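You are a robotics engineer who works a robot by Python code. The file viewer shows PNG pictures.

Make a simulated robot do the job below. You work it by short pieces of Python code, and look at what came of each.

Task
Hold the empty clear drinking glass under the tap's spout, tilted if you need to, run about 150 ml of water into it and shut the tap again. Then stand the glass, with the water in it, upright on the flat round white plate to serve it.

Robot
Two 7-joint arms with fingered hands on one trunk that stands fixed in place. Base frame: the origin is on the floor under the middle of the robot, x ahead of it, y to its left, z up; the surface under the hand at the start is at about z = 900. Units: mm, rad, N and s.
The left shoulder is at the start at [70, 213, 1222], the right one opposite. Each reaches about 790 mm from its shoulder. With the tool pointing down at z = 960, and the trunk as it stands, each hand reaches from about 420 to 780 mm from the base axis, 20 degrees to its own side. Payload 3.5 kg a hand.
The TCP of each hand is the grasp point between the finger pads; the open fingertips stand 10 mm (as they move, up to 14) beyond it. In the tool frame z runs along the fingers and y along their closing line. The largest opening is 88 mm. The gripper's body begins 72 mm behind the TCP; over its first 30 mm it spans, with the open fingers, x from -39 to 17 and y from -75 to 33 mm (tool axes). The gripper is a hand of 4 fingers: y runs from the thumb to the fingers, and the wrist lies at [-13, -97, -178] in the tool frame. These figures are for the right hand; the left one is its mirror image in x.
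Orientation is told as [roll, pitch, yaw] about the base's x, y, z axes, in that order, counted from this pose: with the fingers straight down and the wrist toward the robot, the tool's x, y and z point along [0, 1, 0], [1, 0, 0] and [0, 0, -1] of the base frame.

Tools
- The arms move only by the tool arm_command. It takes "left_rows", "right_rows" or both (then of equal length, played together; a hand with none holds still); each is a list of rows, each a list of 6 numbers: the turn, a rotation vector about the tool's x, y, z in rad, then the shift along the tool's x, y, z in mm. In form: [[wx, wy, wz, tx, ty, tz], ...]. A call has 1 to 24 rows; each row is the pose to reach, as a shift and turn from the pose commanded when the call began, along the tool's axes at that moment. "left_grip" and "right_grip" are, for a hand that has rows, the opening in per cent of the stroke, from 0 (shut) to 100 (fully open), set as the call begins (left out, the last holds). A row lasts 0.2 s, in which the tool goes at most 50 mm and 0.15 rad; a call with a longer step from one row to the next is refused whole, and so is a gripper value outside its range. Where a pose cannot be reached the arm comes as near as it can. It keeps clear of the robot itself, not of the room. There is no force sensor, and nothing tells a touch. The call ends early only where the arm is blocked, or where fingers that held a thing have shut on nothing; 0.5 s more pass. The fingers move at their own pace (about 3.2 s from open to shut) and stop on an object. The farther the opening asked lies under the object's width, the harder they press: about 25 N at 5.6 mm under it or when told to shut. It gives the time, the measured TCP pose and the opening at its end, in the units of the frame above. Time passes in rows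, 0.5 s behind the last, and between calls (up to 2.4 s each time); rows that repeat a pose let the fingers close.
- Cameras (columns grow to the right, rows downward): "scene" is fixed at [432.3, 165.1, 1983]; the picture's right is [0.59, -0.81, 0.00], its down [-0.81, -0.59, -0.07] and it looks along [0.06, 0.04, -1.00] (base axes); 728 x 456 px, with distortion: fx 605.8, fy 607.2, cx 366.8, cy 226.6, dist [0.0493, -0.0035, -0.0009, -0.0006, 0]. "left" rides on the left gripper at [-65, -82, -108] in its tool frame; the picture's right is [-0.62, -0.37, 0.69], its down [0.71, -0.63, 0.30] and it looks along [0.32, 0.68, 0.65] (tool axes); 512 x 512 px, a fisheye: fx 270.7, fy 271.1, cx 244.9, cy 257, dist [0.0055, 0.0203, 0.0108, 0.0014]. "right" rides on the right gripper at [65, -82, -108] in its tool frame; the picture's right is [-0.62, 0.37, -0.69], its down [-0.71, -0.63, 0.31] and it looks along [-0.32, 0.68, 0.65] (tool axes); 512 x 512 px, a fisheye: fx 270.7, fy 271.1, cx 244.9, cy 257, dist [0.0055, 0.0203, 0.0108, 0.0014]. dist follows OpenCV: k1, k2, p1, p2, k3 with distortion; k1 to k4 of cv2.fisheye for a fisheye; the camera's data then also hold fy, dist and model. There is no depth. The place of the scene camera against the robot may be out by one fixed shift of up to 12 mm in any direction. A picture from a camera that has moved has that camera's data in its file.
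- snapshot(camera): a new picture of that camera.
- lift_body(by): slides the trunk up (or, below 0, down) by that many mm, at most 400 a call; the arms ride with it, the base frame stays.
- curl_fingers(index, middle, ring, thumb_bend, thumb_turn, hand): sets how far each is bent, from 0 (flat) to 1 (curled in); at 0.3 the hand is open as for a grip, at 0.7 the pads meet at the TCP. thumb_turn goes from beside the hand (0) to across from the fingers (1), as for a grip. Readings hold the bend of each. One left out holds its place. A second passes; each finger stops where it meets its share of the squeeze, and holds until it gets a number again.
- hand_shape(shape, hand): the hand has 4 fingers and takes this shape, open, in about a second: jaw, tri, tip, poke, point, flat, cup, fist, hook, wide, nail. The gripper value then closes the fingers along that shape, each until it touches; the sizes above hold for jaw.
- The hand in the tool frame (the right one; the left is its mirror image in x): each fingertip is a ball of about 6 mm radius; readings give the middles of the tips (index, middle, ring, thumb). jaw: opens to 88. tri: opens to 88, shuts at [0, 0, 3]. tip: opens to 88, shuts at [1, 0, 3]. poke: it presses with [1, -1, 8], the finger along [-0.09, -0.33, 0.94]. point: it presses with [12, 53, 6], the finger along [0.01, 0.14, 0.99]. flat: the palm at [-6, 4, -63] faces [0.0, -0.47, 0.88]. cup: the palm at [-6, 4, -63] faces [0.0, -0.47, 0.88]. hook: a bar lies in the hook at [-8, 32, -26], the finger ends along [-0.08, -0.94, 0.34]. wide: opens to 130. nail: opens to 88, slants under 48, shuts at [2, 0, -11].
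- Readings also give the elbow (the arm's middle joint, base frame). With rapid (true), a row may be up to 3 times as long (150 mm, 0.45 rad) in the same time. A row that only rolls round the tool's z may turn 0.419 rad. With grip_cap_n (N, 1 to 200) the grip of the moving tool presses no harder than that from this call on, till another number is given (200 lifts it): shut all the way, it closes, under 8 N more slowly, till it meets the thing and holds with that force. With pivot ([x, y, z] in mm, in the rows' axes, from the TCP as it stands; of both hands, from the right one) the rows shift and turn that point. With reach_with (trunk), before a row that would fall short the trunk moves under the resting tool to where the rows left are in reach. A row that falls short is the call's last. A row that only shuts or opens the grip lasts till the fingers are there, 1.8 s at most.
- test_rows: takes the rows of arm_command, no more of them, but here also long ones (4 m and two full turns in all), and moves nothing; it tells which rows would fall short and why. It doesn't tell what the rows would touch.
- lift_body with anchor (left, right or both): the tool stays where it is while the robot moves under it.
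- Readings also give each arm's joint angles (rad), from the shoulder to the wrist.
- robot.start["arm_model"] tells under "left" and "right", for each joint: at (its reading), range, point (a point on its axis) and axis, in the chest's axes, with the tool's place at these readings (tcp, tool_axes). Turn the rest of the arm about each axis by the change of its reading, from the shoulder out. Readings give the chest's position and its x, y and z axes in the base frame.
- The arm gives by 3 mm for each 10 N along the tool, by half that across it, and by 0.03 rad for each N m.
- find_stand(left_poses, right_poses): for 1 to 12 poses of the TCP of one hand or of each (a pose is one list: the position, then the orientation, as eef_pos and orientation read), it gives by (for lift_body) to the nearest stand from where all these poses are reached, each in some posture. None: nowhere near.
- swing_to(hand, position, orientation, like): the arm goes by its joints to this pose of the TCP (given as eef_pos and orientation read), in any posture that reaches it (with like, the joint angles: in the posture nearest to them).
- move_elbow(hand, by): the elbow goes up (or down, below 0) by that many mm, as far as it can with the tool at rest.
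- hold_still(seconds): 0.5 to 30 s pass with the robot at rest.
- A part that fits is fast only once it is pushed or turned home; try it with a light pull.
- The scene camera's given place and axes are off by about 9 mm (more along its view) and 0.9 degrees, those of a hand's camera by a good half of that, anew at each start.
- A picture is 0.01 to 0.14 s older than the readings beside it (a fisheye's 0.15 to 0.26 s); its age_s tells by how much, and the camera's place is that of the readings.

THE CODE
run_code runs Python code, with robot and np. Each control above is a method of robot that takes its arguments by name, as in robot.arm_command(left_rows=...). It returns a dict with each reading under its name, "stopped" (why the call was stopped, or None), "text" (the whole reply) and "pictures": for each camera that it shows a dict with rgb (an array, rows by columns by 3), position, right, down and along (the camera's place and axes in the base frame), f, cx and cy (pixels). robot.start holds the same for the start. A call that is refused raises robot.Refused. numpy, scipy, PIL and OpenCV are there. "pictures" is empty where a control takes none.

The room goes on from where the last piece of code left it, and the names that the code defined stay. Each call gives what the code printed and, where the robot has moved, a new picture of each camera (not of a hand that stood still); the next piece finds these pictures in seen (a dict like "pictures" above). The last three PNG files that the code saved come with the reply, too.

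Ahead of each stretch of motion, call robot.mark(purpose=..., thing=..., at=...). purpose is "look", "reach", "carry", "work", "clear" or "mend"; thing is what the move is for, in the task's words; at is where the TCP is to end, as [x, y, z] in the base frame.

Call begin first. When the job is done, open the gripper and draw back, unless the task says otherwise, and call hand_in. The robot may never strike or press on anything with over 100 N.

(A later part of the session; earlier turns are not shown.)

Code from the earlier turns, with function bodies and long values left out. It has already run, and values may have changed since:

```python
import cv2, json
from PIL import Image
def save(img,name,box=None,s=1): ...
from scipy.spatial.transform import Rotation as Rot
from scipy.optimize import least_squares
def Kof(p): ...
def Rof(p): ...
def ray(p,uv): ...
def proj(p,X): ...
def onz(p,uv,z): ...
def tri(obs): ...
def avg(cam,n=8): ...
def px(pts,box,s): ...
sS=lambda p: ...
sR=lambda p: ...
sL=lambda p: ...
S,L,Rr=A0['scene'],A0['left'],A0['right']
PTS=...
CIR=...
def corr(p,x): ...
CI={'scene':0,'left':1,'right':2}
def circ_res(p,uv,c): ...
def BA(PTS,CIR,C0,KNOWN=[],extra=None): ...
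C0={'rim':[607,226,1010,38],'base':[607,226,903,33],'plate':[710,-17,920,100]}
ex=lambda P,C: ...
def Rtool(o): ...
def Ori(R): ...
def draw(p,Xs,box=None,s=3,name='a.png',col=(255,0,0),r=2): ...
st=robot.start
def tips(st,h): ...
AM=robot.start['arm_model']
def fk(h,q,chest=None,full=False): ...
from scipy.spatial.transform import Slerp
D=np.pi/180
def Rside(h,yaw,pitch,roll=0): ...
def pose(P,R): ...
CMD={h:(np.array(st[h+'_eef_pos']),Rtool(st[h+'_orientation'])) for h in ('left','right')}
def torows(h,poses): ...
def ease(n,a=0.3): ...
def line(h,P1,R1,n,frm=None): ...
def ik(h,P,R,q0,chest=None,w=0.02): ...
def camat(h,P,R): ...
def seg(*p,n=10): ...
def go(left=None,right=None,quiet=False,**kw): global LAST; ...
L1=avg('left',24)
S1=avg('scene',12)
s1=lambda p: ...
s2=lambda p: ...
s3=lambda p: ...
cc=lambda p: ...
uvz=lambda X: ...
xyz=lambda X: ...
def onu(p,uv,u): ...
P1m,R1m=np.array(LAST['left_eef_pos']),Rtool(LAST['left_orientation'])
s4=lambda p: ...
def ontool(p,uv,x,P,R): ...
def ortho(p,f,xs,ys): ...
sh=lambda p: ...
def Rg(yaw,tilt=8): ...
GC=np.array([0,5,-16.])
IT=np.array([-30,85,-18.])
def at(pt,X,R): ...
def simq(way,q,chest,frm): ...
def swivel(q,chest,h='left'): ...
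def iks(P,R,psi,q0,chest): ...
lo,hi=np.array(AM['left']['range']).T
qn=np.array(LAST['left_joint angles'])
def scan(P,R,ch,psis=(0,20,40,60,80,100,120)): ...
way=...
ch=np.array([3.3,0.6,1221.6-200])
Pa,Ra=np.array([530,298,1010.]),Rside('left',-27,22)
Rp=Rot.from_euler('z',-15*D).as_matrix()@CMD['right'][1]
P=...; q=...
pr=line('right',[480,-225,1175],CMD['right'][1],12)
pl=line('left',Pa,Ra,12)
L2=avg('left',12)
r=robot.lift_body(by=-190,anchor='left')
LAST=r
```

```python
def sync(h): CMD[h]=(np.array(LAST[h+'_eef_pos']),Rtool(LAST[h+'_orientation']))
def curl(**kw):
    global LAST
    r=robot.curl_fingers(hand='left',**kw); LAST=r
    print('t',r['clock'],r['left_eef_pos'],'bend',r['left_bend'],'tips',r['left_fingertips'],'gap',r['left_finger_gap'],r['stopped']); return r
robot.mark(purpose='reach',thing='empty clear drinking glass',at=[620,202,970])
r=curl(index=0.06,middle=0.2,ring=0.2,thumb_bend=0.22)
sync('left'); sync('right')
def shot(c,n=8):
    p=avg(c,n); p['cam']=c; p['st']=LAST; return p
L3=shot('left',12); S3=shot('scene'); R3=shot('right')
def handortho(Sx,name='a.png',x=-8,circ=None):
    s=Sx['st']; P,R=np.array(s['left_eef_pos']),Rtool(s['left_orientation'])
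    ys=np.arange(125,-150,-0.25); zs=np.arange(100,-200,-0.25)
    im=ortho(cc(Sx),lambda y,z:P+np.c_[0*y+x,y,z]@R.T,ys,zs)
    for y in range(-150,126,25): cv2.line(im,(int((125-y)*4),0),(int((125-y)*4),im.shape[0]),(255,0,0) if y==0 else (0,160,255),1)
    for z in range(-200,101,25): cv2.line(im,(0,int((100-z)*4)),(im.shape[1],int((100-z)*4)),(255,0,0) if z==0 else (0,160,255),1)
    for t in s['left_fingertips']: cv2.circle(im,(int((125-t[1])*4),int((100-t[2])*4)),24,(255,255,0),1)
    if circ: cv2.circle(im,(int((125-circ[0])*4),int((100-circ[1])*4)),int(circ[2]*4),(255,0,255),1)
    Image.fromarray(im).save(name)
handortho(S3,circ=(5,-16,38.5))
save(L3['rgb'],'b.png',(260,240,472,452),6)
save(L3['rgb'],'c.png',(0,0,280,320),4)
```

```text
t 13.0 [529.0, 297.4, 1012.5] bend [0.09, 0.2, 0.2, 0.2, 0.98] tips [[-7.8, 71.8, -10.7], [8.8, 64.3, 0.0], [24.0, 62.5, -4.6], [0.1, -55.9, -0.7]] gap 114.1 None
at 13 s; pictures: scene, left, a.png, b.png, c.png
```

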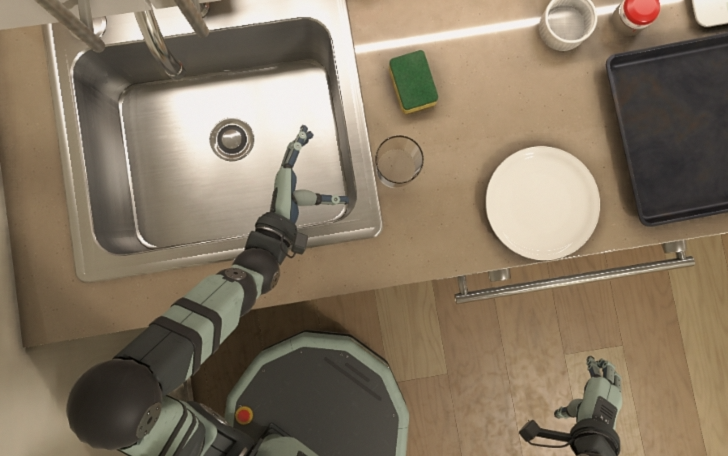

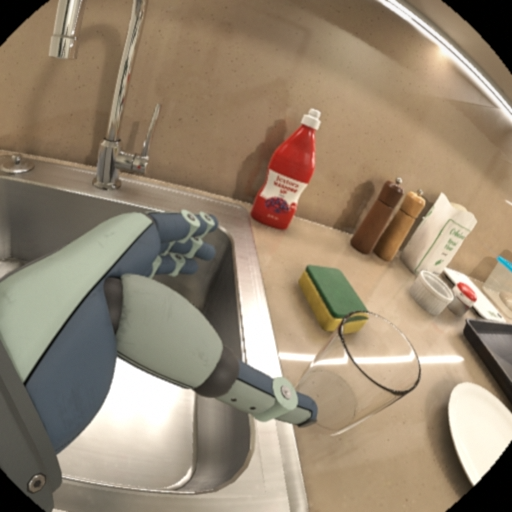

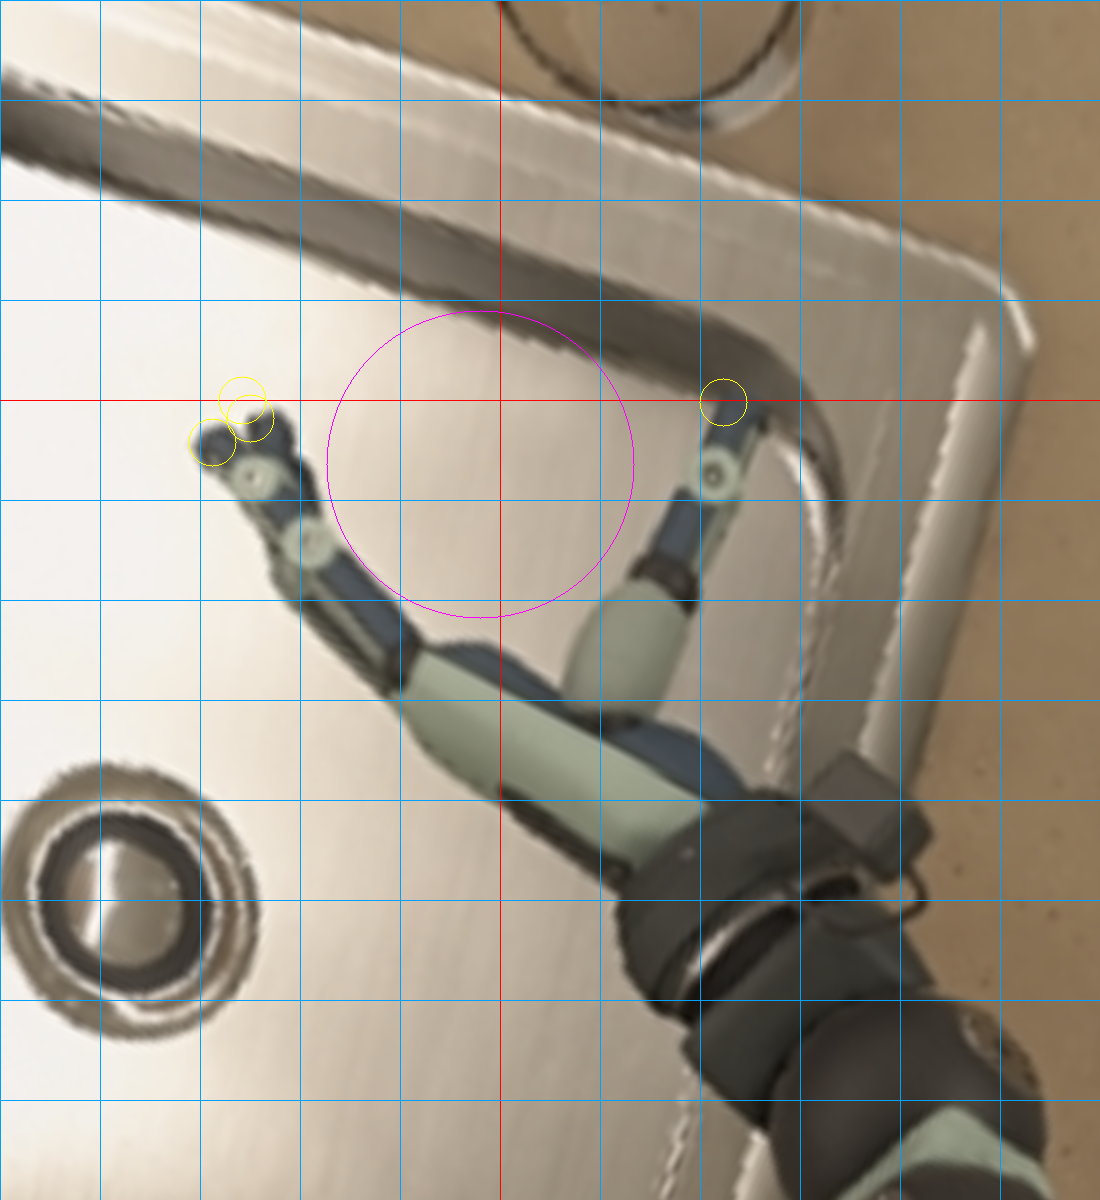

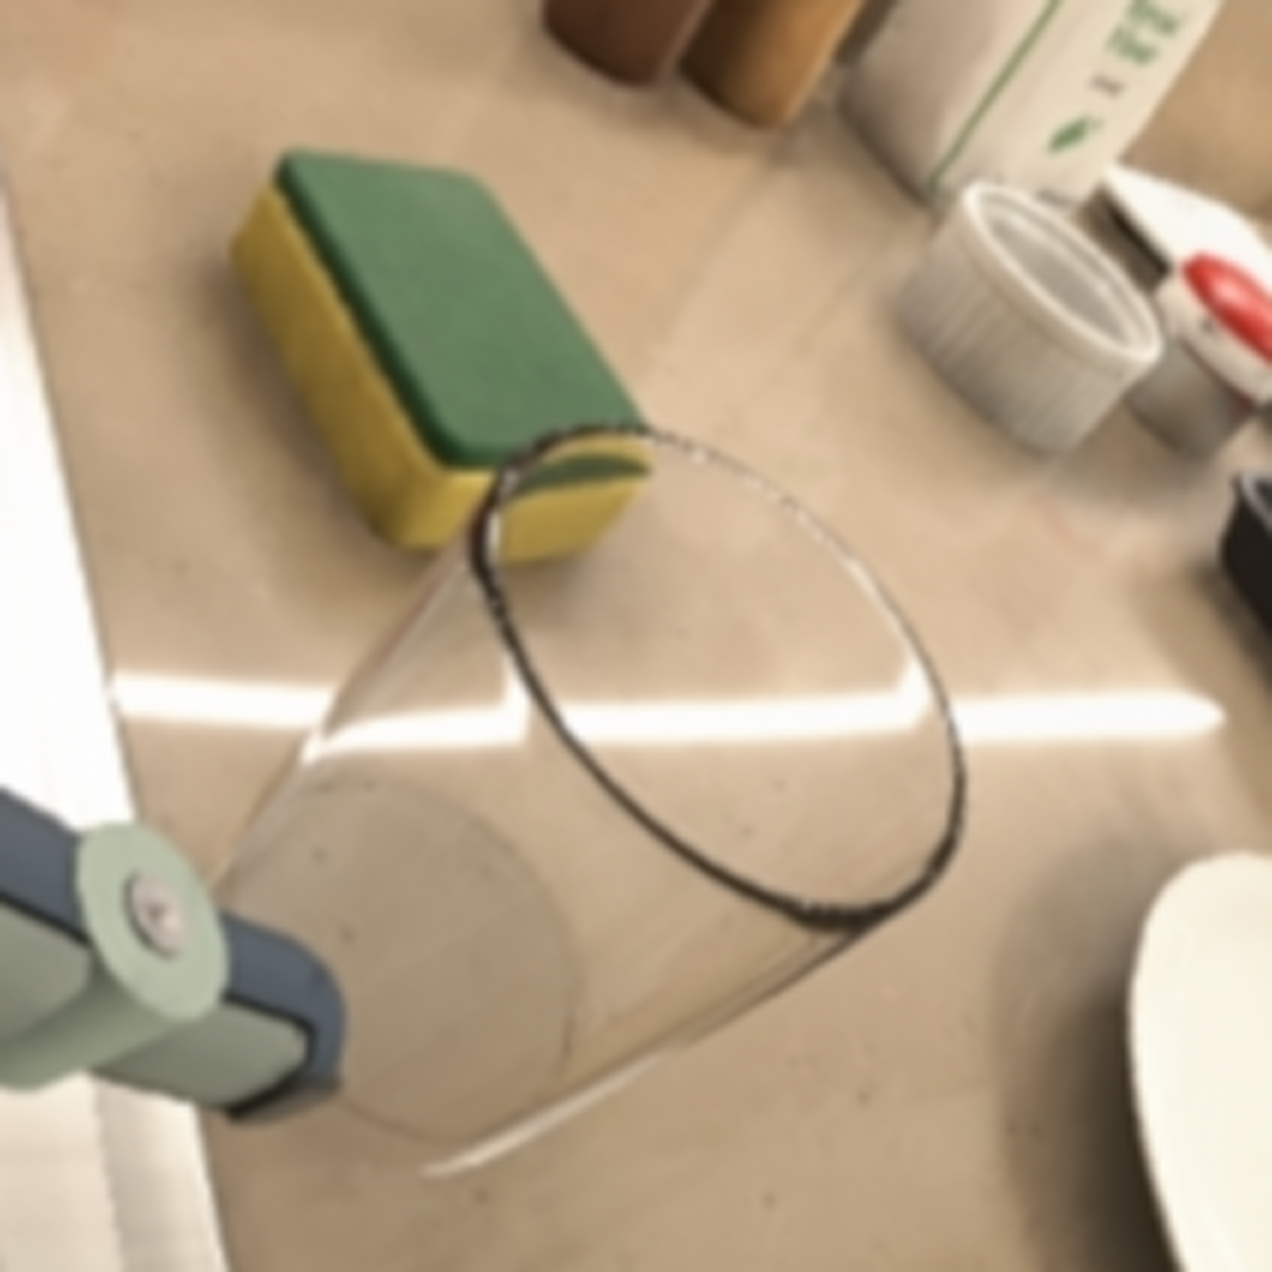

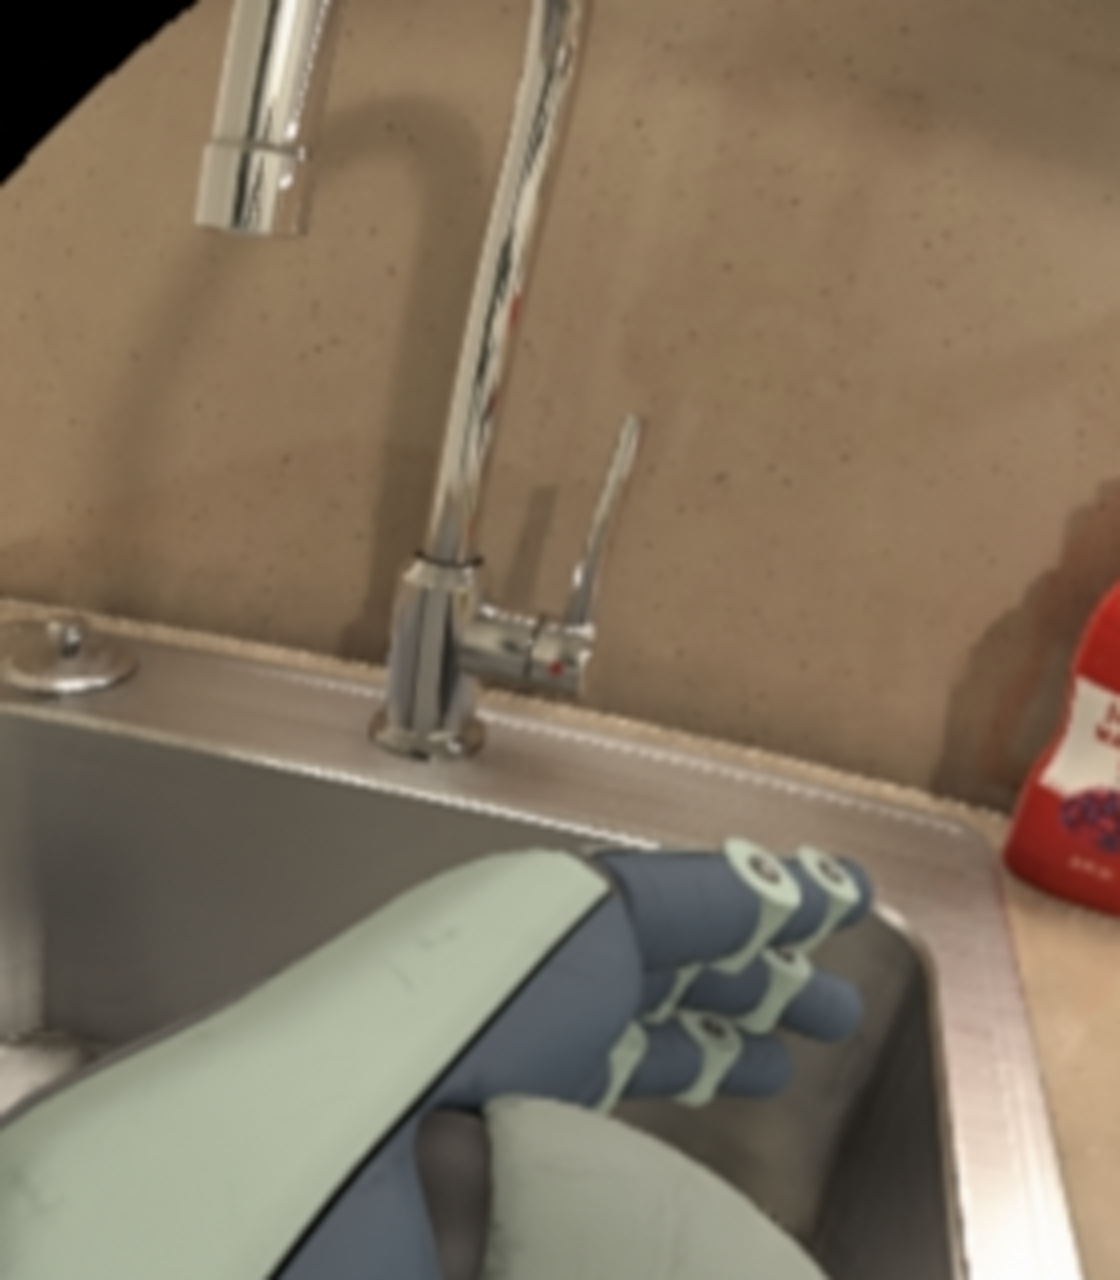

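```python
t1=lambda p:px(p,(260,240),6); t2=lambda p:px(p,(0,0),4); t3=lambda p:px(p,(0,0),5)
PTS.pop('cap',None)
PTS['spTL'].append((L3,t1((286,158)))); PTS['spTR'].append((L3,t1((478,177)))); PTS['spBL'].append((L3,t1((447,448))))
PTS['spout']+= [(L3,t2((249,229)))]
PTS['levtop']=[(L1,s2((897,170))),(L3,t2((635,414)))]
PTS['reddot']=[(L1,s2((700,895))),(L3,t2((556,667)))]
PTS['ring']=[(L1,s2((357,581))),(L3,t2((448,559)))]
PTS['tbase']=[(L1,s2((312,1055))),(L3,t2((427,733)))]
PTS['knob']=[(L1,s3((38,978))),(L3,t2((65,626))),(L,px((270,1005),(130,200),5))]
CIR['rim'].append((L3,t1([(600,430),(515,463),(479,540),(520,665),(630,808),(750,892),(850,918),(930,878),(960,790),(925,665),(850,550),(730,467)])))
CIR['base'].append((L3,t1([(370,783),(490,832),(560,910),(575,1010),(450,1141),(360,1110)])))
def BA2(PTS,CIR,C0,KNOWN=[],extra=None,verbose=True):
    pn=list(PTS); cn=list(CIR)
    views=[]
    for o in list(PTS.values())+list(CIR.values()):
        for p,_ in o:
            if p['cam']!='scene' and not any(p is v for v in views): views.append(p)
    nv=len(views); vi={id(v):i for i,v in enumerate(views)}; n0=18+6*nv
    x0=np.r_[np.zeros(n0),np.concatenate([tri(PTS[k])[0] for k in pn]),np.concatenate([C0[k] for k in cn])]
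    def un(x): return x[:18].reshape(3,6),x[18:n0].reshape(-1,6),dict(zip(pn,x[n0:n0+3*len(pn)].reshape(-1,3))),dict(zip(cn,x[n0+3*len(pn):].reshape(-1,4)))
    def f(x,verbose=False):
        c,pv,P,C=un(x); r=[c[0,:3]/[6,6,9],c[0,3:]/0.009,c[1:,:3].ravel()/3,c[1:,3:].ravel()/0.005,pv[:,:3].ravel()/1.3,pv[:,3:].ravel()/0.003]
        cache={}
        def cam(p):
            if id(p) not in cache: cache[id(p)]=corr(p,c[CI[p['cam']]]+(pv[vi[id(p)]] if id(p) in vi else 0))
            return cache[id(p)]
        for k in pn:
            rr=[(proj(cam(p),P[k])-uv)/0.5 for p,uv in PTS[k]]; r+=rr
            if verbose: print(k,P[k].round(1),uvz(P[k]).round(1),np.abs(np.array(rr)*0.5).max().round(1))
        for k in cn:
            sg=1.5 if k=='base' else 0.6
            rr=[circ_res(cam(p),uv,C[k])/sg for p,uv in CIR[k]]; r+=rr
            if verbose: print(k,C[k].round(1),[round(float(np.sqrt(np.mean(a**2))*sg),2) for a in rr])
        for p,uv,X,sg in KNOWN:
            e=(proj(corr(p,c[CI[p['cam']]]),X)-uv); r.append(e/sg)
            if verbose: print('known',p['cam'],e)
        if extra: r.append(np.array(extra(P,C)))
        return np.concatenate(r)
    s=least_squares(f,x0,x_scale=np.r_[np.tile([1,1,1,.002,.002,.002],3+nv),np.ones(len(x0)-n0)],loss='soft_l1',f_scale=2)
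    f(s.x,verbose); c,pv,P,C=un(s.x); print(c); print(pv)
    for v,d in zip(views,pv): v['dv']=d
    return c,P,C
tl=tips(st,'left'); tr=tips(st,'right'); shr=lambda p:px(p,(150,200),5)
ST1={'left_eef_pos':P1m,'left_orientation':Ori(R1m),'left_fingertips':st['left_fingertips']}; t1l=tips(ST1,'left')
KN=[(L,sh((499,255)),tl[0],3),(L,sh((435,335)),tl[1],3),(L,sh((352,393)),tl[2],3),(Rr,shr((556,228)),tr[0],3),(Rr,shr((614,305)),tr[1],3),(Rr,shr((692,368)),tr[2],3),(S1,s4((587,183)),t1l[0],1.5),(S1,s4((838,572)),t1l[3],1.5)]
CC,PP,CIRC=BA2(PTS,CIR,C0,KN,ex)
ccv=lambda p:corr(p,CC[CI[p['cam']]]+p.get('dv',0))
```

```text
spTL [752.  334.7 930.5] [ 765.3 -302.9  930.5] 0.5
spTR [799.2 299.7 931.8] [ 773.5 -361.1  931.8] 0.4
spBR [745.7 228.  929.5] [ 684.8 -373.   929.5] 0.3
spBL [698.2 263.6 929.4] [ 676.9 -314.2  929.4] 0.4
drain [487.  532.3 732.2] [721.1  24.7 732.2] 0.2
sinkc [497.8 172.9 902. ] [ 471.9 -234.6  902. ] 0.7
spout [ 500.4  546.4 1107.6] [ 740.5   25.1 1107.6] 0.4
levtop [ 680.   633.4 1058.7] [ 928.3  -42.4 1058.7] 0.1
reddot [666.2 632.3 950.8] [917.9 -33.3 950.8] 0.1
ring [635.3 683.7 983.6] [933.   24.7 983.6] 0.3
tbase [635.8 685.2 901.9] [934.4  25.4 901.9] 0.2
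knob [492.  808.1 926.9] [921.6 214.1 926.9] 0.5
rim [608.4 216.2 992.5  39. ] [0.31, 0.41, 0.4, 0.37, 0.59]
base [608.4 216.2 910.5  33. ] [0.51, 0.86, 0.46, 0.77]
plate [708.9 -26.7 919.1 100.2] [0.39, 0.18, 0.47]
known left [-1.532  1.623]
known left [-0.4   -0.946]
known left [1.137 1.043]
known right [-0.236  0.213]
known right [-0.434 -1.527]
known right [-0.255 -0.374]
known scene [-0.518 -0.306]
known scene [-1.251  0.104]
[[-4.406  4.576 10.176 -0.003  0.014 -0.003]
 [-0.06  -2.242  4.526 -0.001  0.009  0.002]
 [-1.777  2.333 -1.794 -0.005 -0.004 -0.002]]
[[-0.073  0.897 -0.365 -0.002 -0.001 -0.001]
 [ 0.052  0.188 -1.468 -0.004  0.002 -0.001]
 [ 0.242 -0.607  2.215  0.001  0.001  0.002]
 [-0.07  -0.468  0.267  0.002  0.    -0.   ]]
at 13 s; pictures: none, as the robot has not moved
```

```python
GC=np.array([0,3.5,-14.])
G0=np.array([608.4,216.2,970.])
Pg,Rgr=at(GC,G0,Rg(-30))
def bez(ctrl,R0_,R1_,n,rs=1.0,a=0.3):
    from math import comb
    ctrl=np.array(ctrl,float); k=len(ctrl)-1; t=np.linspace(0,1,400)
    B=np.stack([comb(k,i)*t**i*(1-t)**(k-i) for i in range(k+1)],1)@ctrl
    s=np.r_[0,np.cumsum(np.linalg.norm(np.diff(B,axis=0),axis=1))]; s/=s[-1]
    sl=Slerp([0,1],Rot.from_matrix([R0_,R1_]))
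    return [(np.array([np.interp(e,s,B[:,j]) for j in range(3)]),sl(min(1,e/rs)).as_matrix()) for e in ease(n,a)]
dirn=np.array([np.cos(-34*D),np.sin(-34*D),0])
ps=bez([CMD['left'][0],Pg-70*dirn+[0,0,3],Pg],CMD['left'][1],Rgr,10,0.85,0.4)
for P,R in ps:
    T=P+np.array(LAST['left_fingertips'])@R.T
    print(P.round(),(np.linalg.norm(T[:,:2]-G0[:2],axis=1)-46).round(),(P+R@[13,-97,-178]).round())
t=robot.test_rows(left_rows=torows('left',ps))['text']; print(t)
if 'every row' in t:
    robot.mark(purpose='reach',thing='empty clear drinking glass',at=[float(v) for v in Pg])
    r=go(left=ps)
    S4=shot('scene'); L4=shot('left'); handortho(S4,circ=(3.5,-14,39)); save(L4['rgb'],'b.png',(100,130,420,450),4)
```

```text
[ 530.  296. 1012.] [110. 102. 109.  63.] [ 334.  286. 1065.]
[ 533.  291. 1007.] [104.  96. 102.  58.] [ 337.  282. 1058.]
[541. 280. 999.] [91. 83. 88. 49.] [ 342.  273. 1043.]
[552. 265. 990.] [73. 64. 69. 37.] [ 352.  261. 1025.]
[567. 249. 981.] [55. 45. 49. 25.] [ 365.  249. 1006.]
[583. 234. 974.] [38. 29. 31. 16.] [380. 236. 989.]
[599. 221. 970.] [27. 19. 19. 12.] [396. 226. 976.]
[611. 212. 969.] [23. 16. 15. 13.] [408. 217. 973.]
[617. 207. 968.] [22. 16. 15. 14.] [414. 213. 972.]
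[619. 206. 968.] [22. 17. 15. 15.] [416. 212. 972.]
every row is in reach
left fingertips at the last pose, as now bent (base frame): [[646.0, 272.0, 981.0], [650.0, 262.0, 962.0], [643.0, 264.0, 948.0], [589.0, 158.0, 964.0]]
left t 15.5 pos [617.1, 205.7, 968.2] err [-1.6 -0.6  0.2] [ 0.002  0.002 -0.004] gap 115.7 q [2.407, 0.211, 0.246, 2.075, 0.468, 1.155, 1.567] elbow [285.7, 269.5, 1228.5] chest [3.6, -0.5, 1032.0]
at 16 s; pictures: scene, left, a.png, b.png
```

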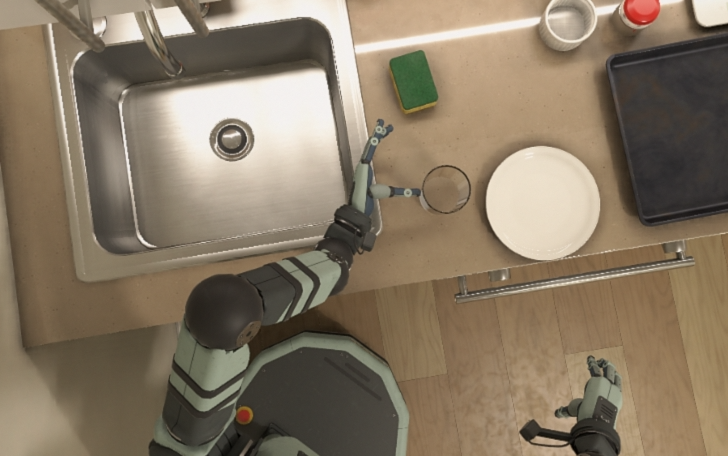

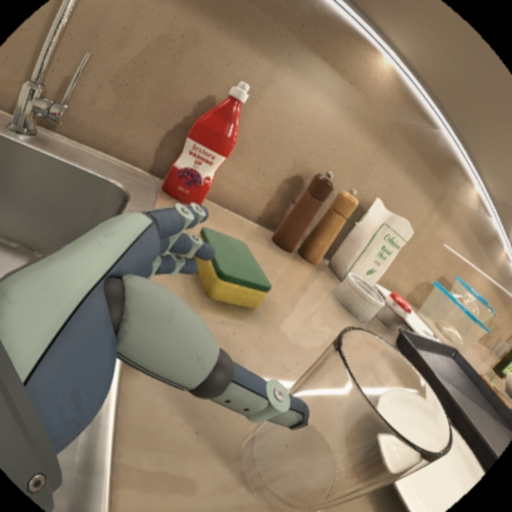

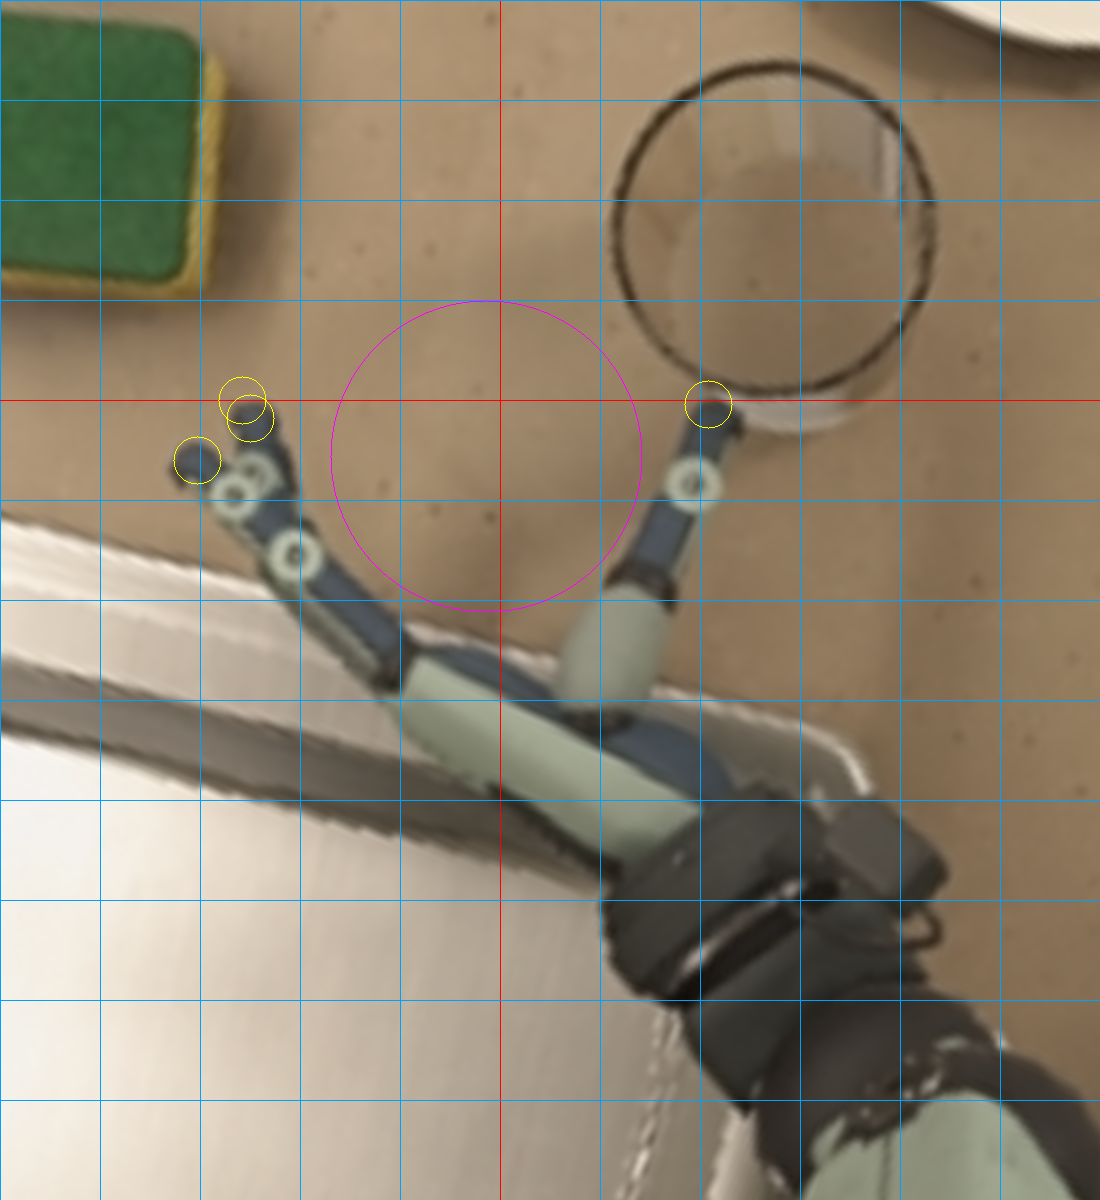

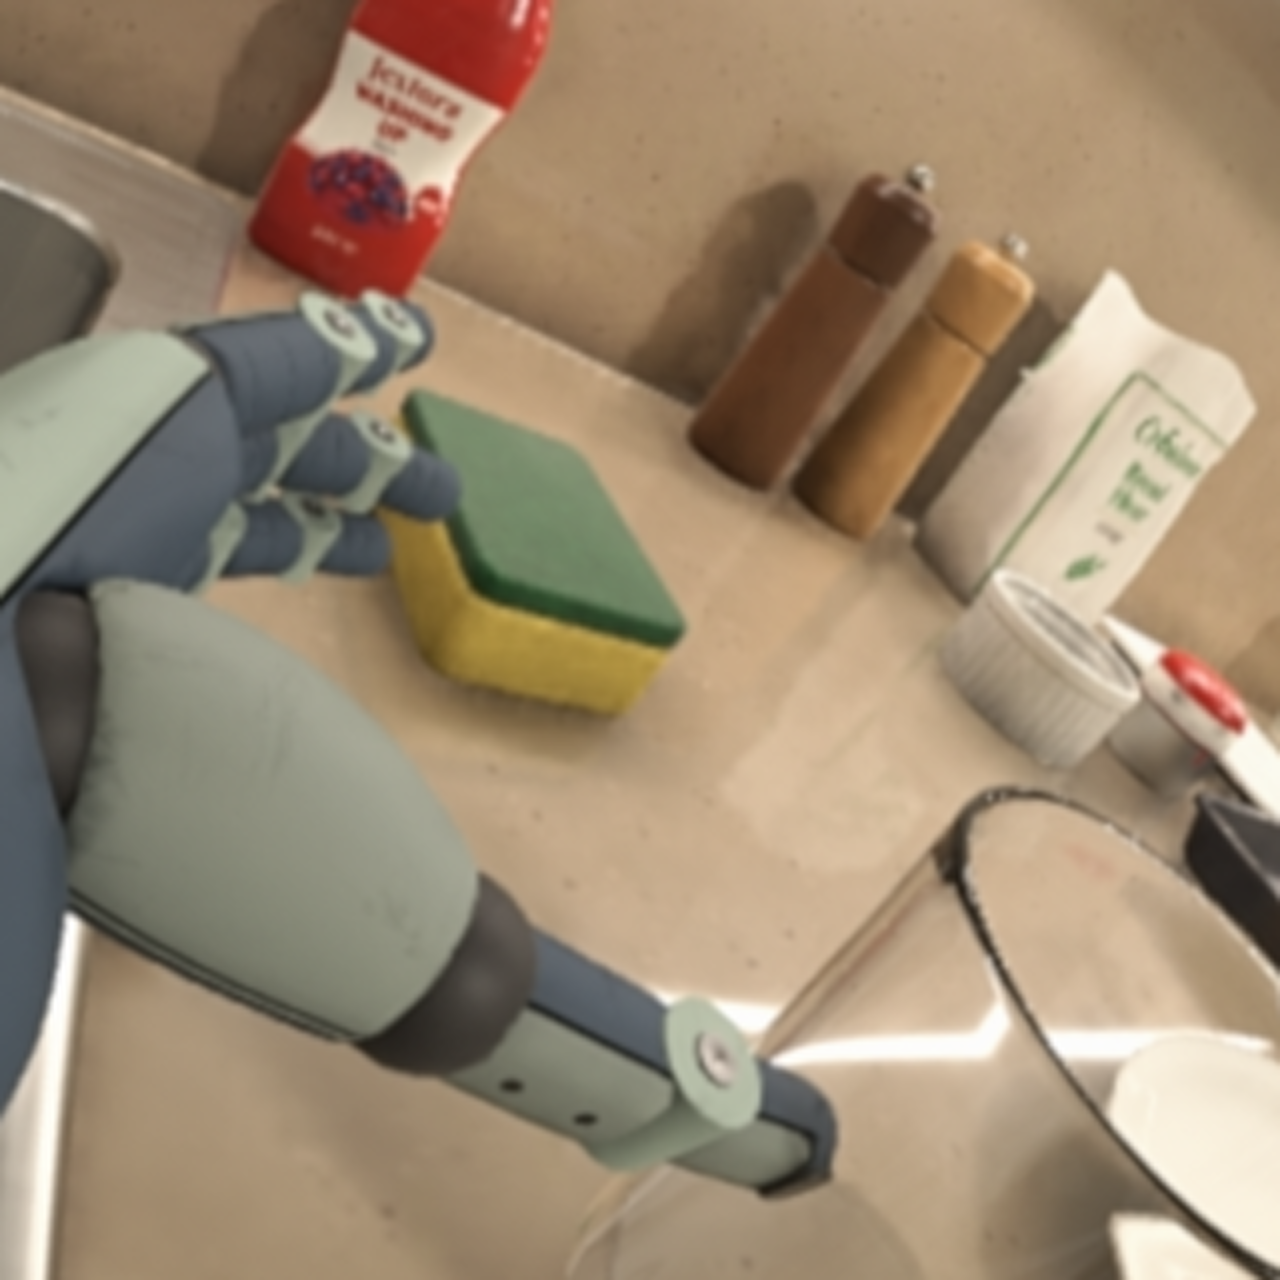

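```python
print(LAST['text'])
def fitrim(p,c,z,r=39.0,n=72,w=6):
    # darkest ring search on plane z
    g=cv2.GaussianBlur(p['rgb'].astype(np.float32).mean(2),(0,0),0.6); c=np.array(c,float)
    for it in range(3):
        pts=[]
        for a in np.linspace(0,2*np.pi,n,endpoint=False):
            rs=np.linspace(r-w,r+w,61); X=np.c_[c[0]+rs*np.cos(a),c[1]+rs*np.sin(a),0*rs+z]
            uv=proj(p,X).astype(np.float32); v=cv2.remap(g,uv[None,:,0],uv[None,:,1],cv2.INTER_CUBIC)[0]
            pts.append(X[np.argmin(v),:2])
        pts=np.array(pts); s=least_squares(lambda x:np.linalg.norm(pts-x[:2],axis=1)-x[2],np.r_[c,r],loss='cauchy',f_scale=0.5); c=s.x[:2]
    return s.x
print('old',fitrim(cc(S3),G0[:2],992.5))
c=onz(cc(S4),(446,188),992.5); G1=fitrim(cc(S4),c[:2],992.5); print('new',G1)
P,R=np.array(LAST['left_eef_pos']),Rtool(LAST['left_orientation']); print('in tool',R.T@(np.r_[G1[:2],970]-P))
def ring(c,r,z,n=40): a=np.linspace(0,2*np.pi,n,endpoint=False); return np.c_[c[0]+r*np.cos(a),c[1]+r*np.sin(a),0*a+z]
draw(cc(L4),np.r_[ring(G1,39,992.5),ring(G1,35.5,900),tips(LAST,'left'),[PP[k] for k in PP]],(0,0,512,512),2.6,'a.png')
d=np.abs(S4['rgb'].astype(int)-S3['rgb']).astype(np.uint8); save(np.clip(d.astype(int)*4,0,255).astype(np.uint8),'b.png',(250,20,650,300),3)
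```

```text
clock: 15.5
left_eef_pos: [617.1, 205.7, 968.2]
left_orientation: [-1.441, -0.059, 1.039]
left_finger_gap: 115.7
left_shape: fingers
left_bend: [0.04, 0.2, 0.2, 0.35, 1.0]
left_fingertips: [[-8.8, 75.6, -15.1], [8.8, 64.3, 0.0], [24.0, 62.5, -4.6], [8.1, -52.0, -1.0]]
left_joint angles: [2.407, 0.211, 0.246, 2.075, 0.468, 1.155, 1.567]
left_elbow: [285.7, 269.5, 1228.5]
right_eef_pos: [479.2, -226.2, 984.5]
right_orientation: [0.0, 0.003, -0.001]
right_finger_gap: 87.6
right_shape: jaw
right_bend: [0.3, 0.3, 0.3, 0.3, 0.97]
right_fingertips: [[4.9, 49.5, 2.5], [-8.2, 49.6, 2.5], [-23.6, 50.1, -0.3], [-0.4, -49.6, 1.4]]
right_joint angles: [2.569, 0.841, 1.049, 2.061, 1.239, -0.087, -0.398]
right_elbow: [196.6, -415.9, 1203.7]
left joints allow a turn about the tool's z of: [1.396, -2.967]
trunk travel left (down, up): [-595.0, 245.0]
chest position: [3.6, -0.5, 1032.0]
chest axes: [[1.0, 0.0, -0.003], [0.0, 1.0, 0.0005], [0.003, -0.0005, 1.0]]
old [608.656 216.639  38.198]
new [614.475 125.989  38.257]
in tool [-10.815 -69.806  37.069]
at 16 s; pictures: a.png, b.png
```

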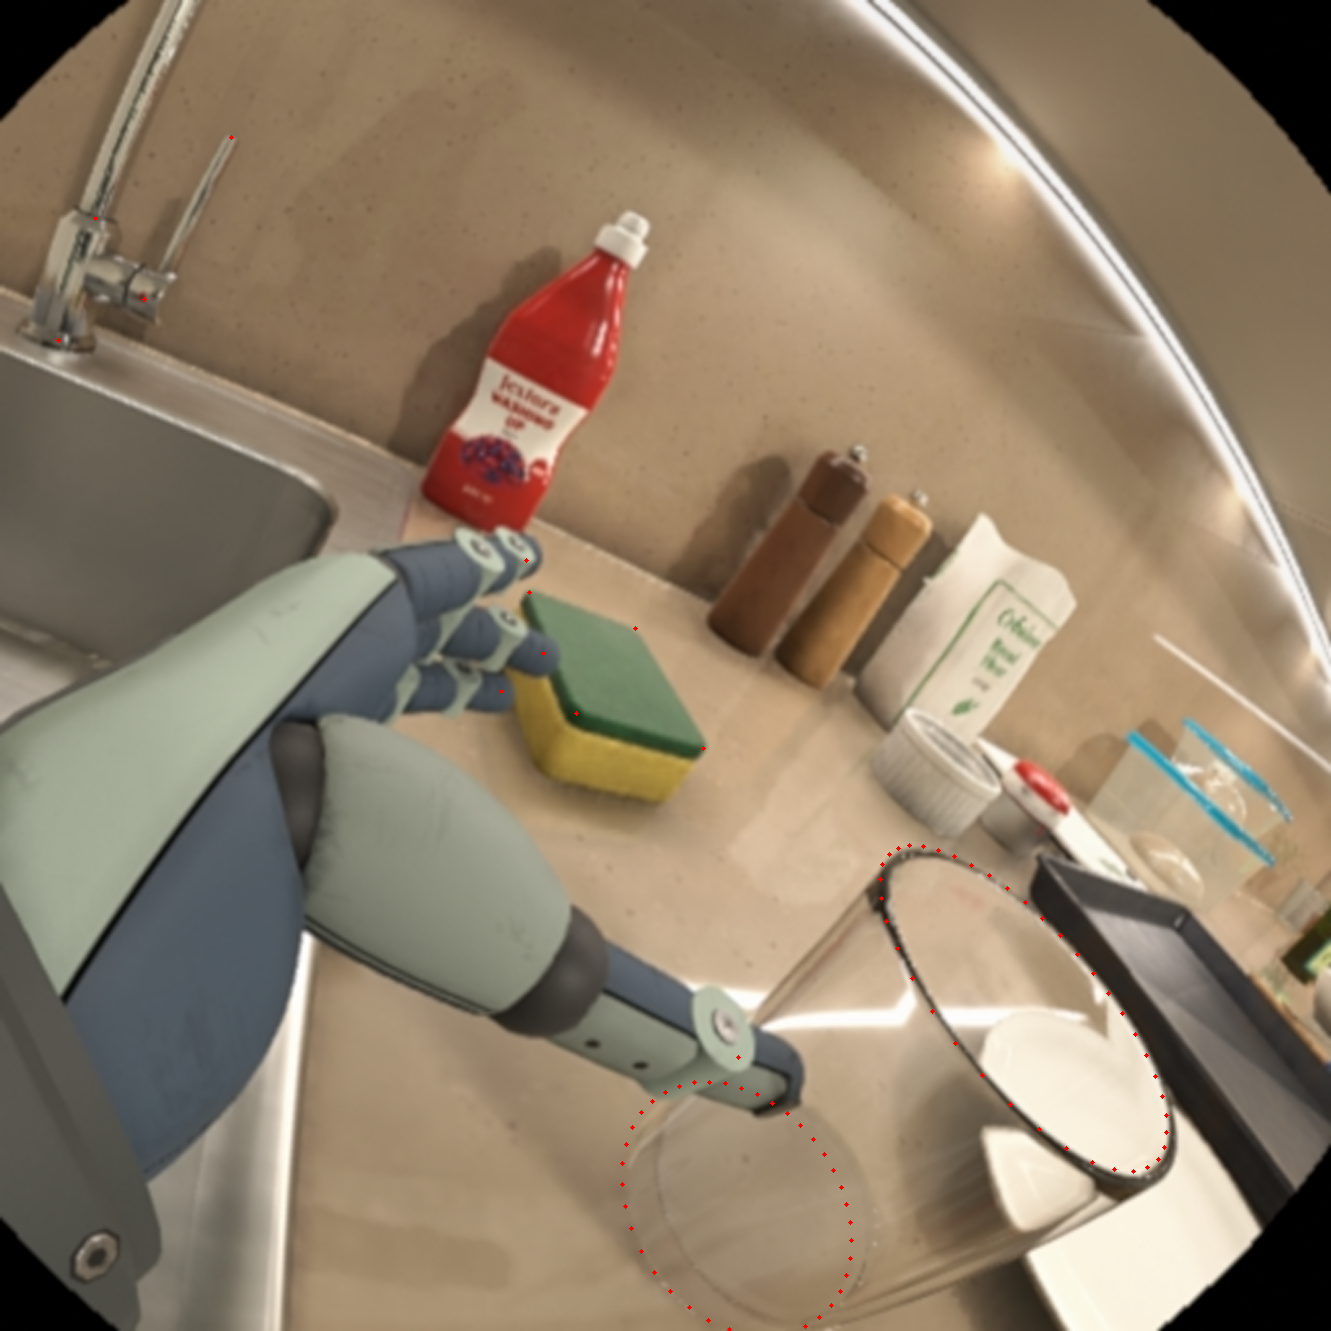

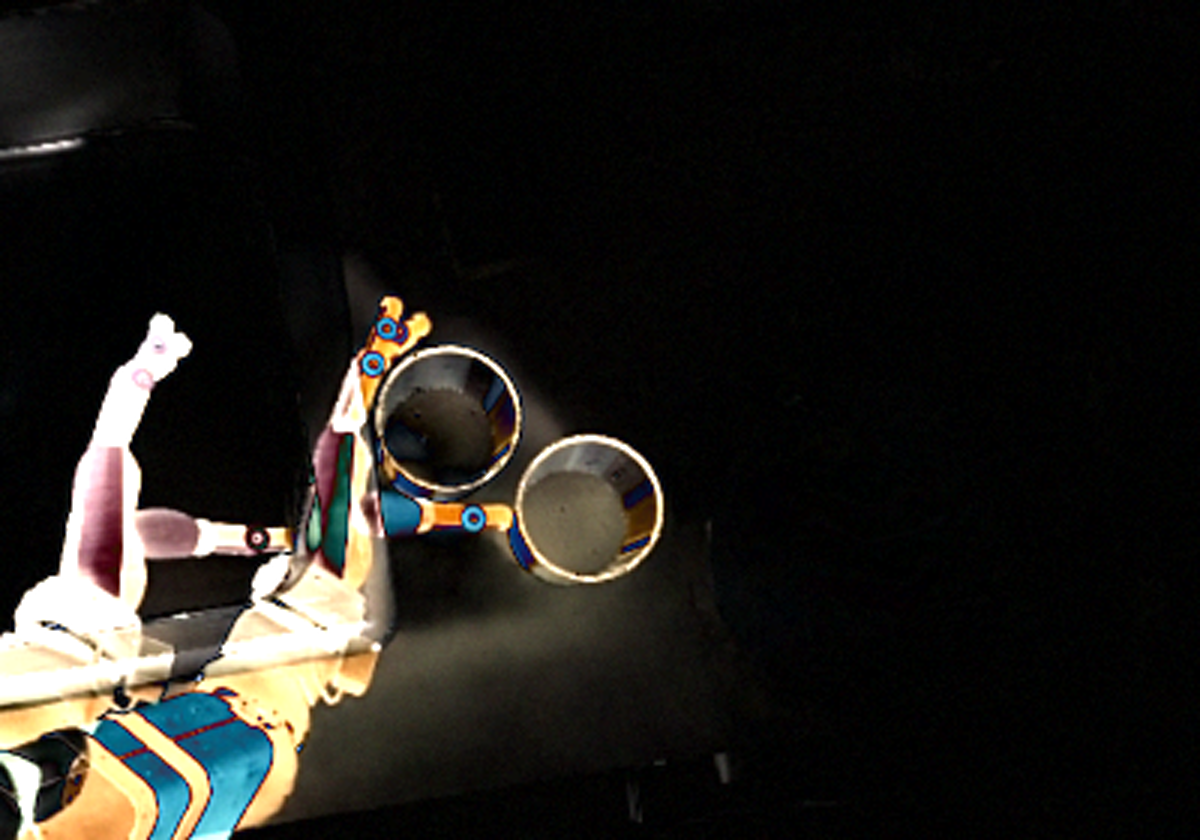

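```python
L4=shot('left'); S4=shot('scene'); R4=shot('right')
draw(cc(L4),np.r_[ring(G1,39,992.5),ring(G1,33,910.5),tips(LAST,'left')],(220,300,470,512),5.5,'a.png')
draw(cc(S4),np.r_[ring(G1,39,992.5),ring(G1,33,910.5),tips(LAST,'left')],(380,140,500,240),10,'b.png')
draw(cc(R4),np.r_[ring(G1,39,992.5),ring(G1,33,910.5),ring(CIRC['plate'],100.2,919.1)],(0,0,260,200),5,'c.png')
print(fitrim(cc(S4),G1[:2],992.5))
```

```text
[614.48  125.976  38.263]
at 16 s; pictures: a.png, b.png, c.png
```

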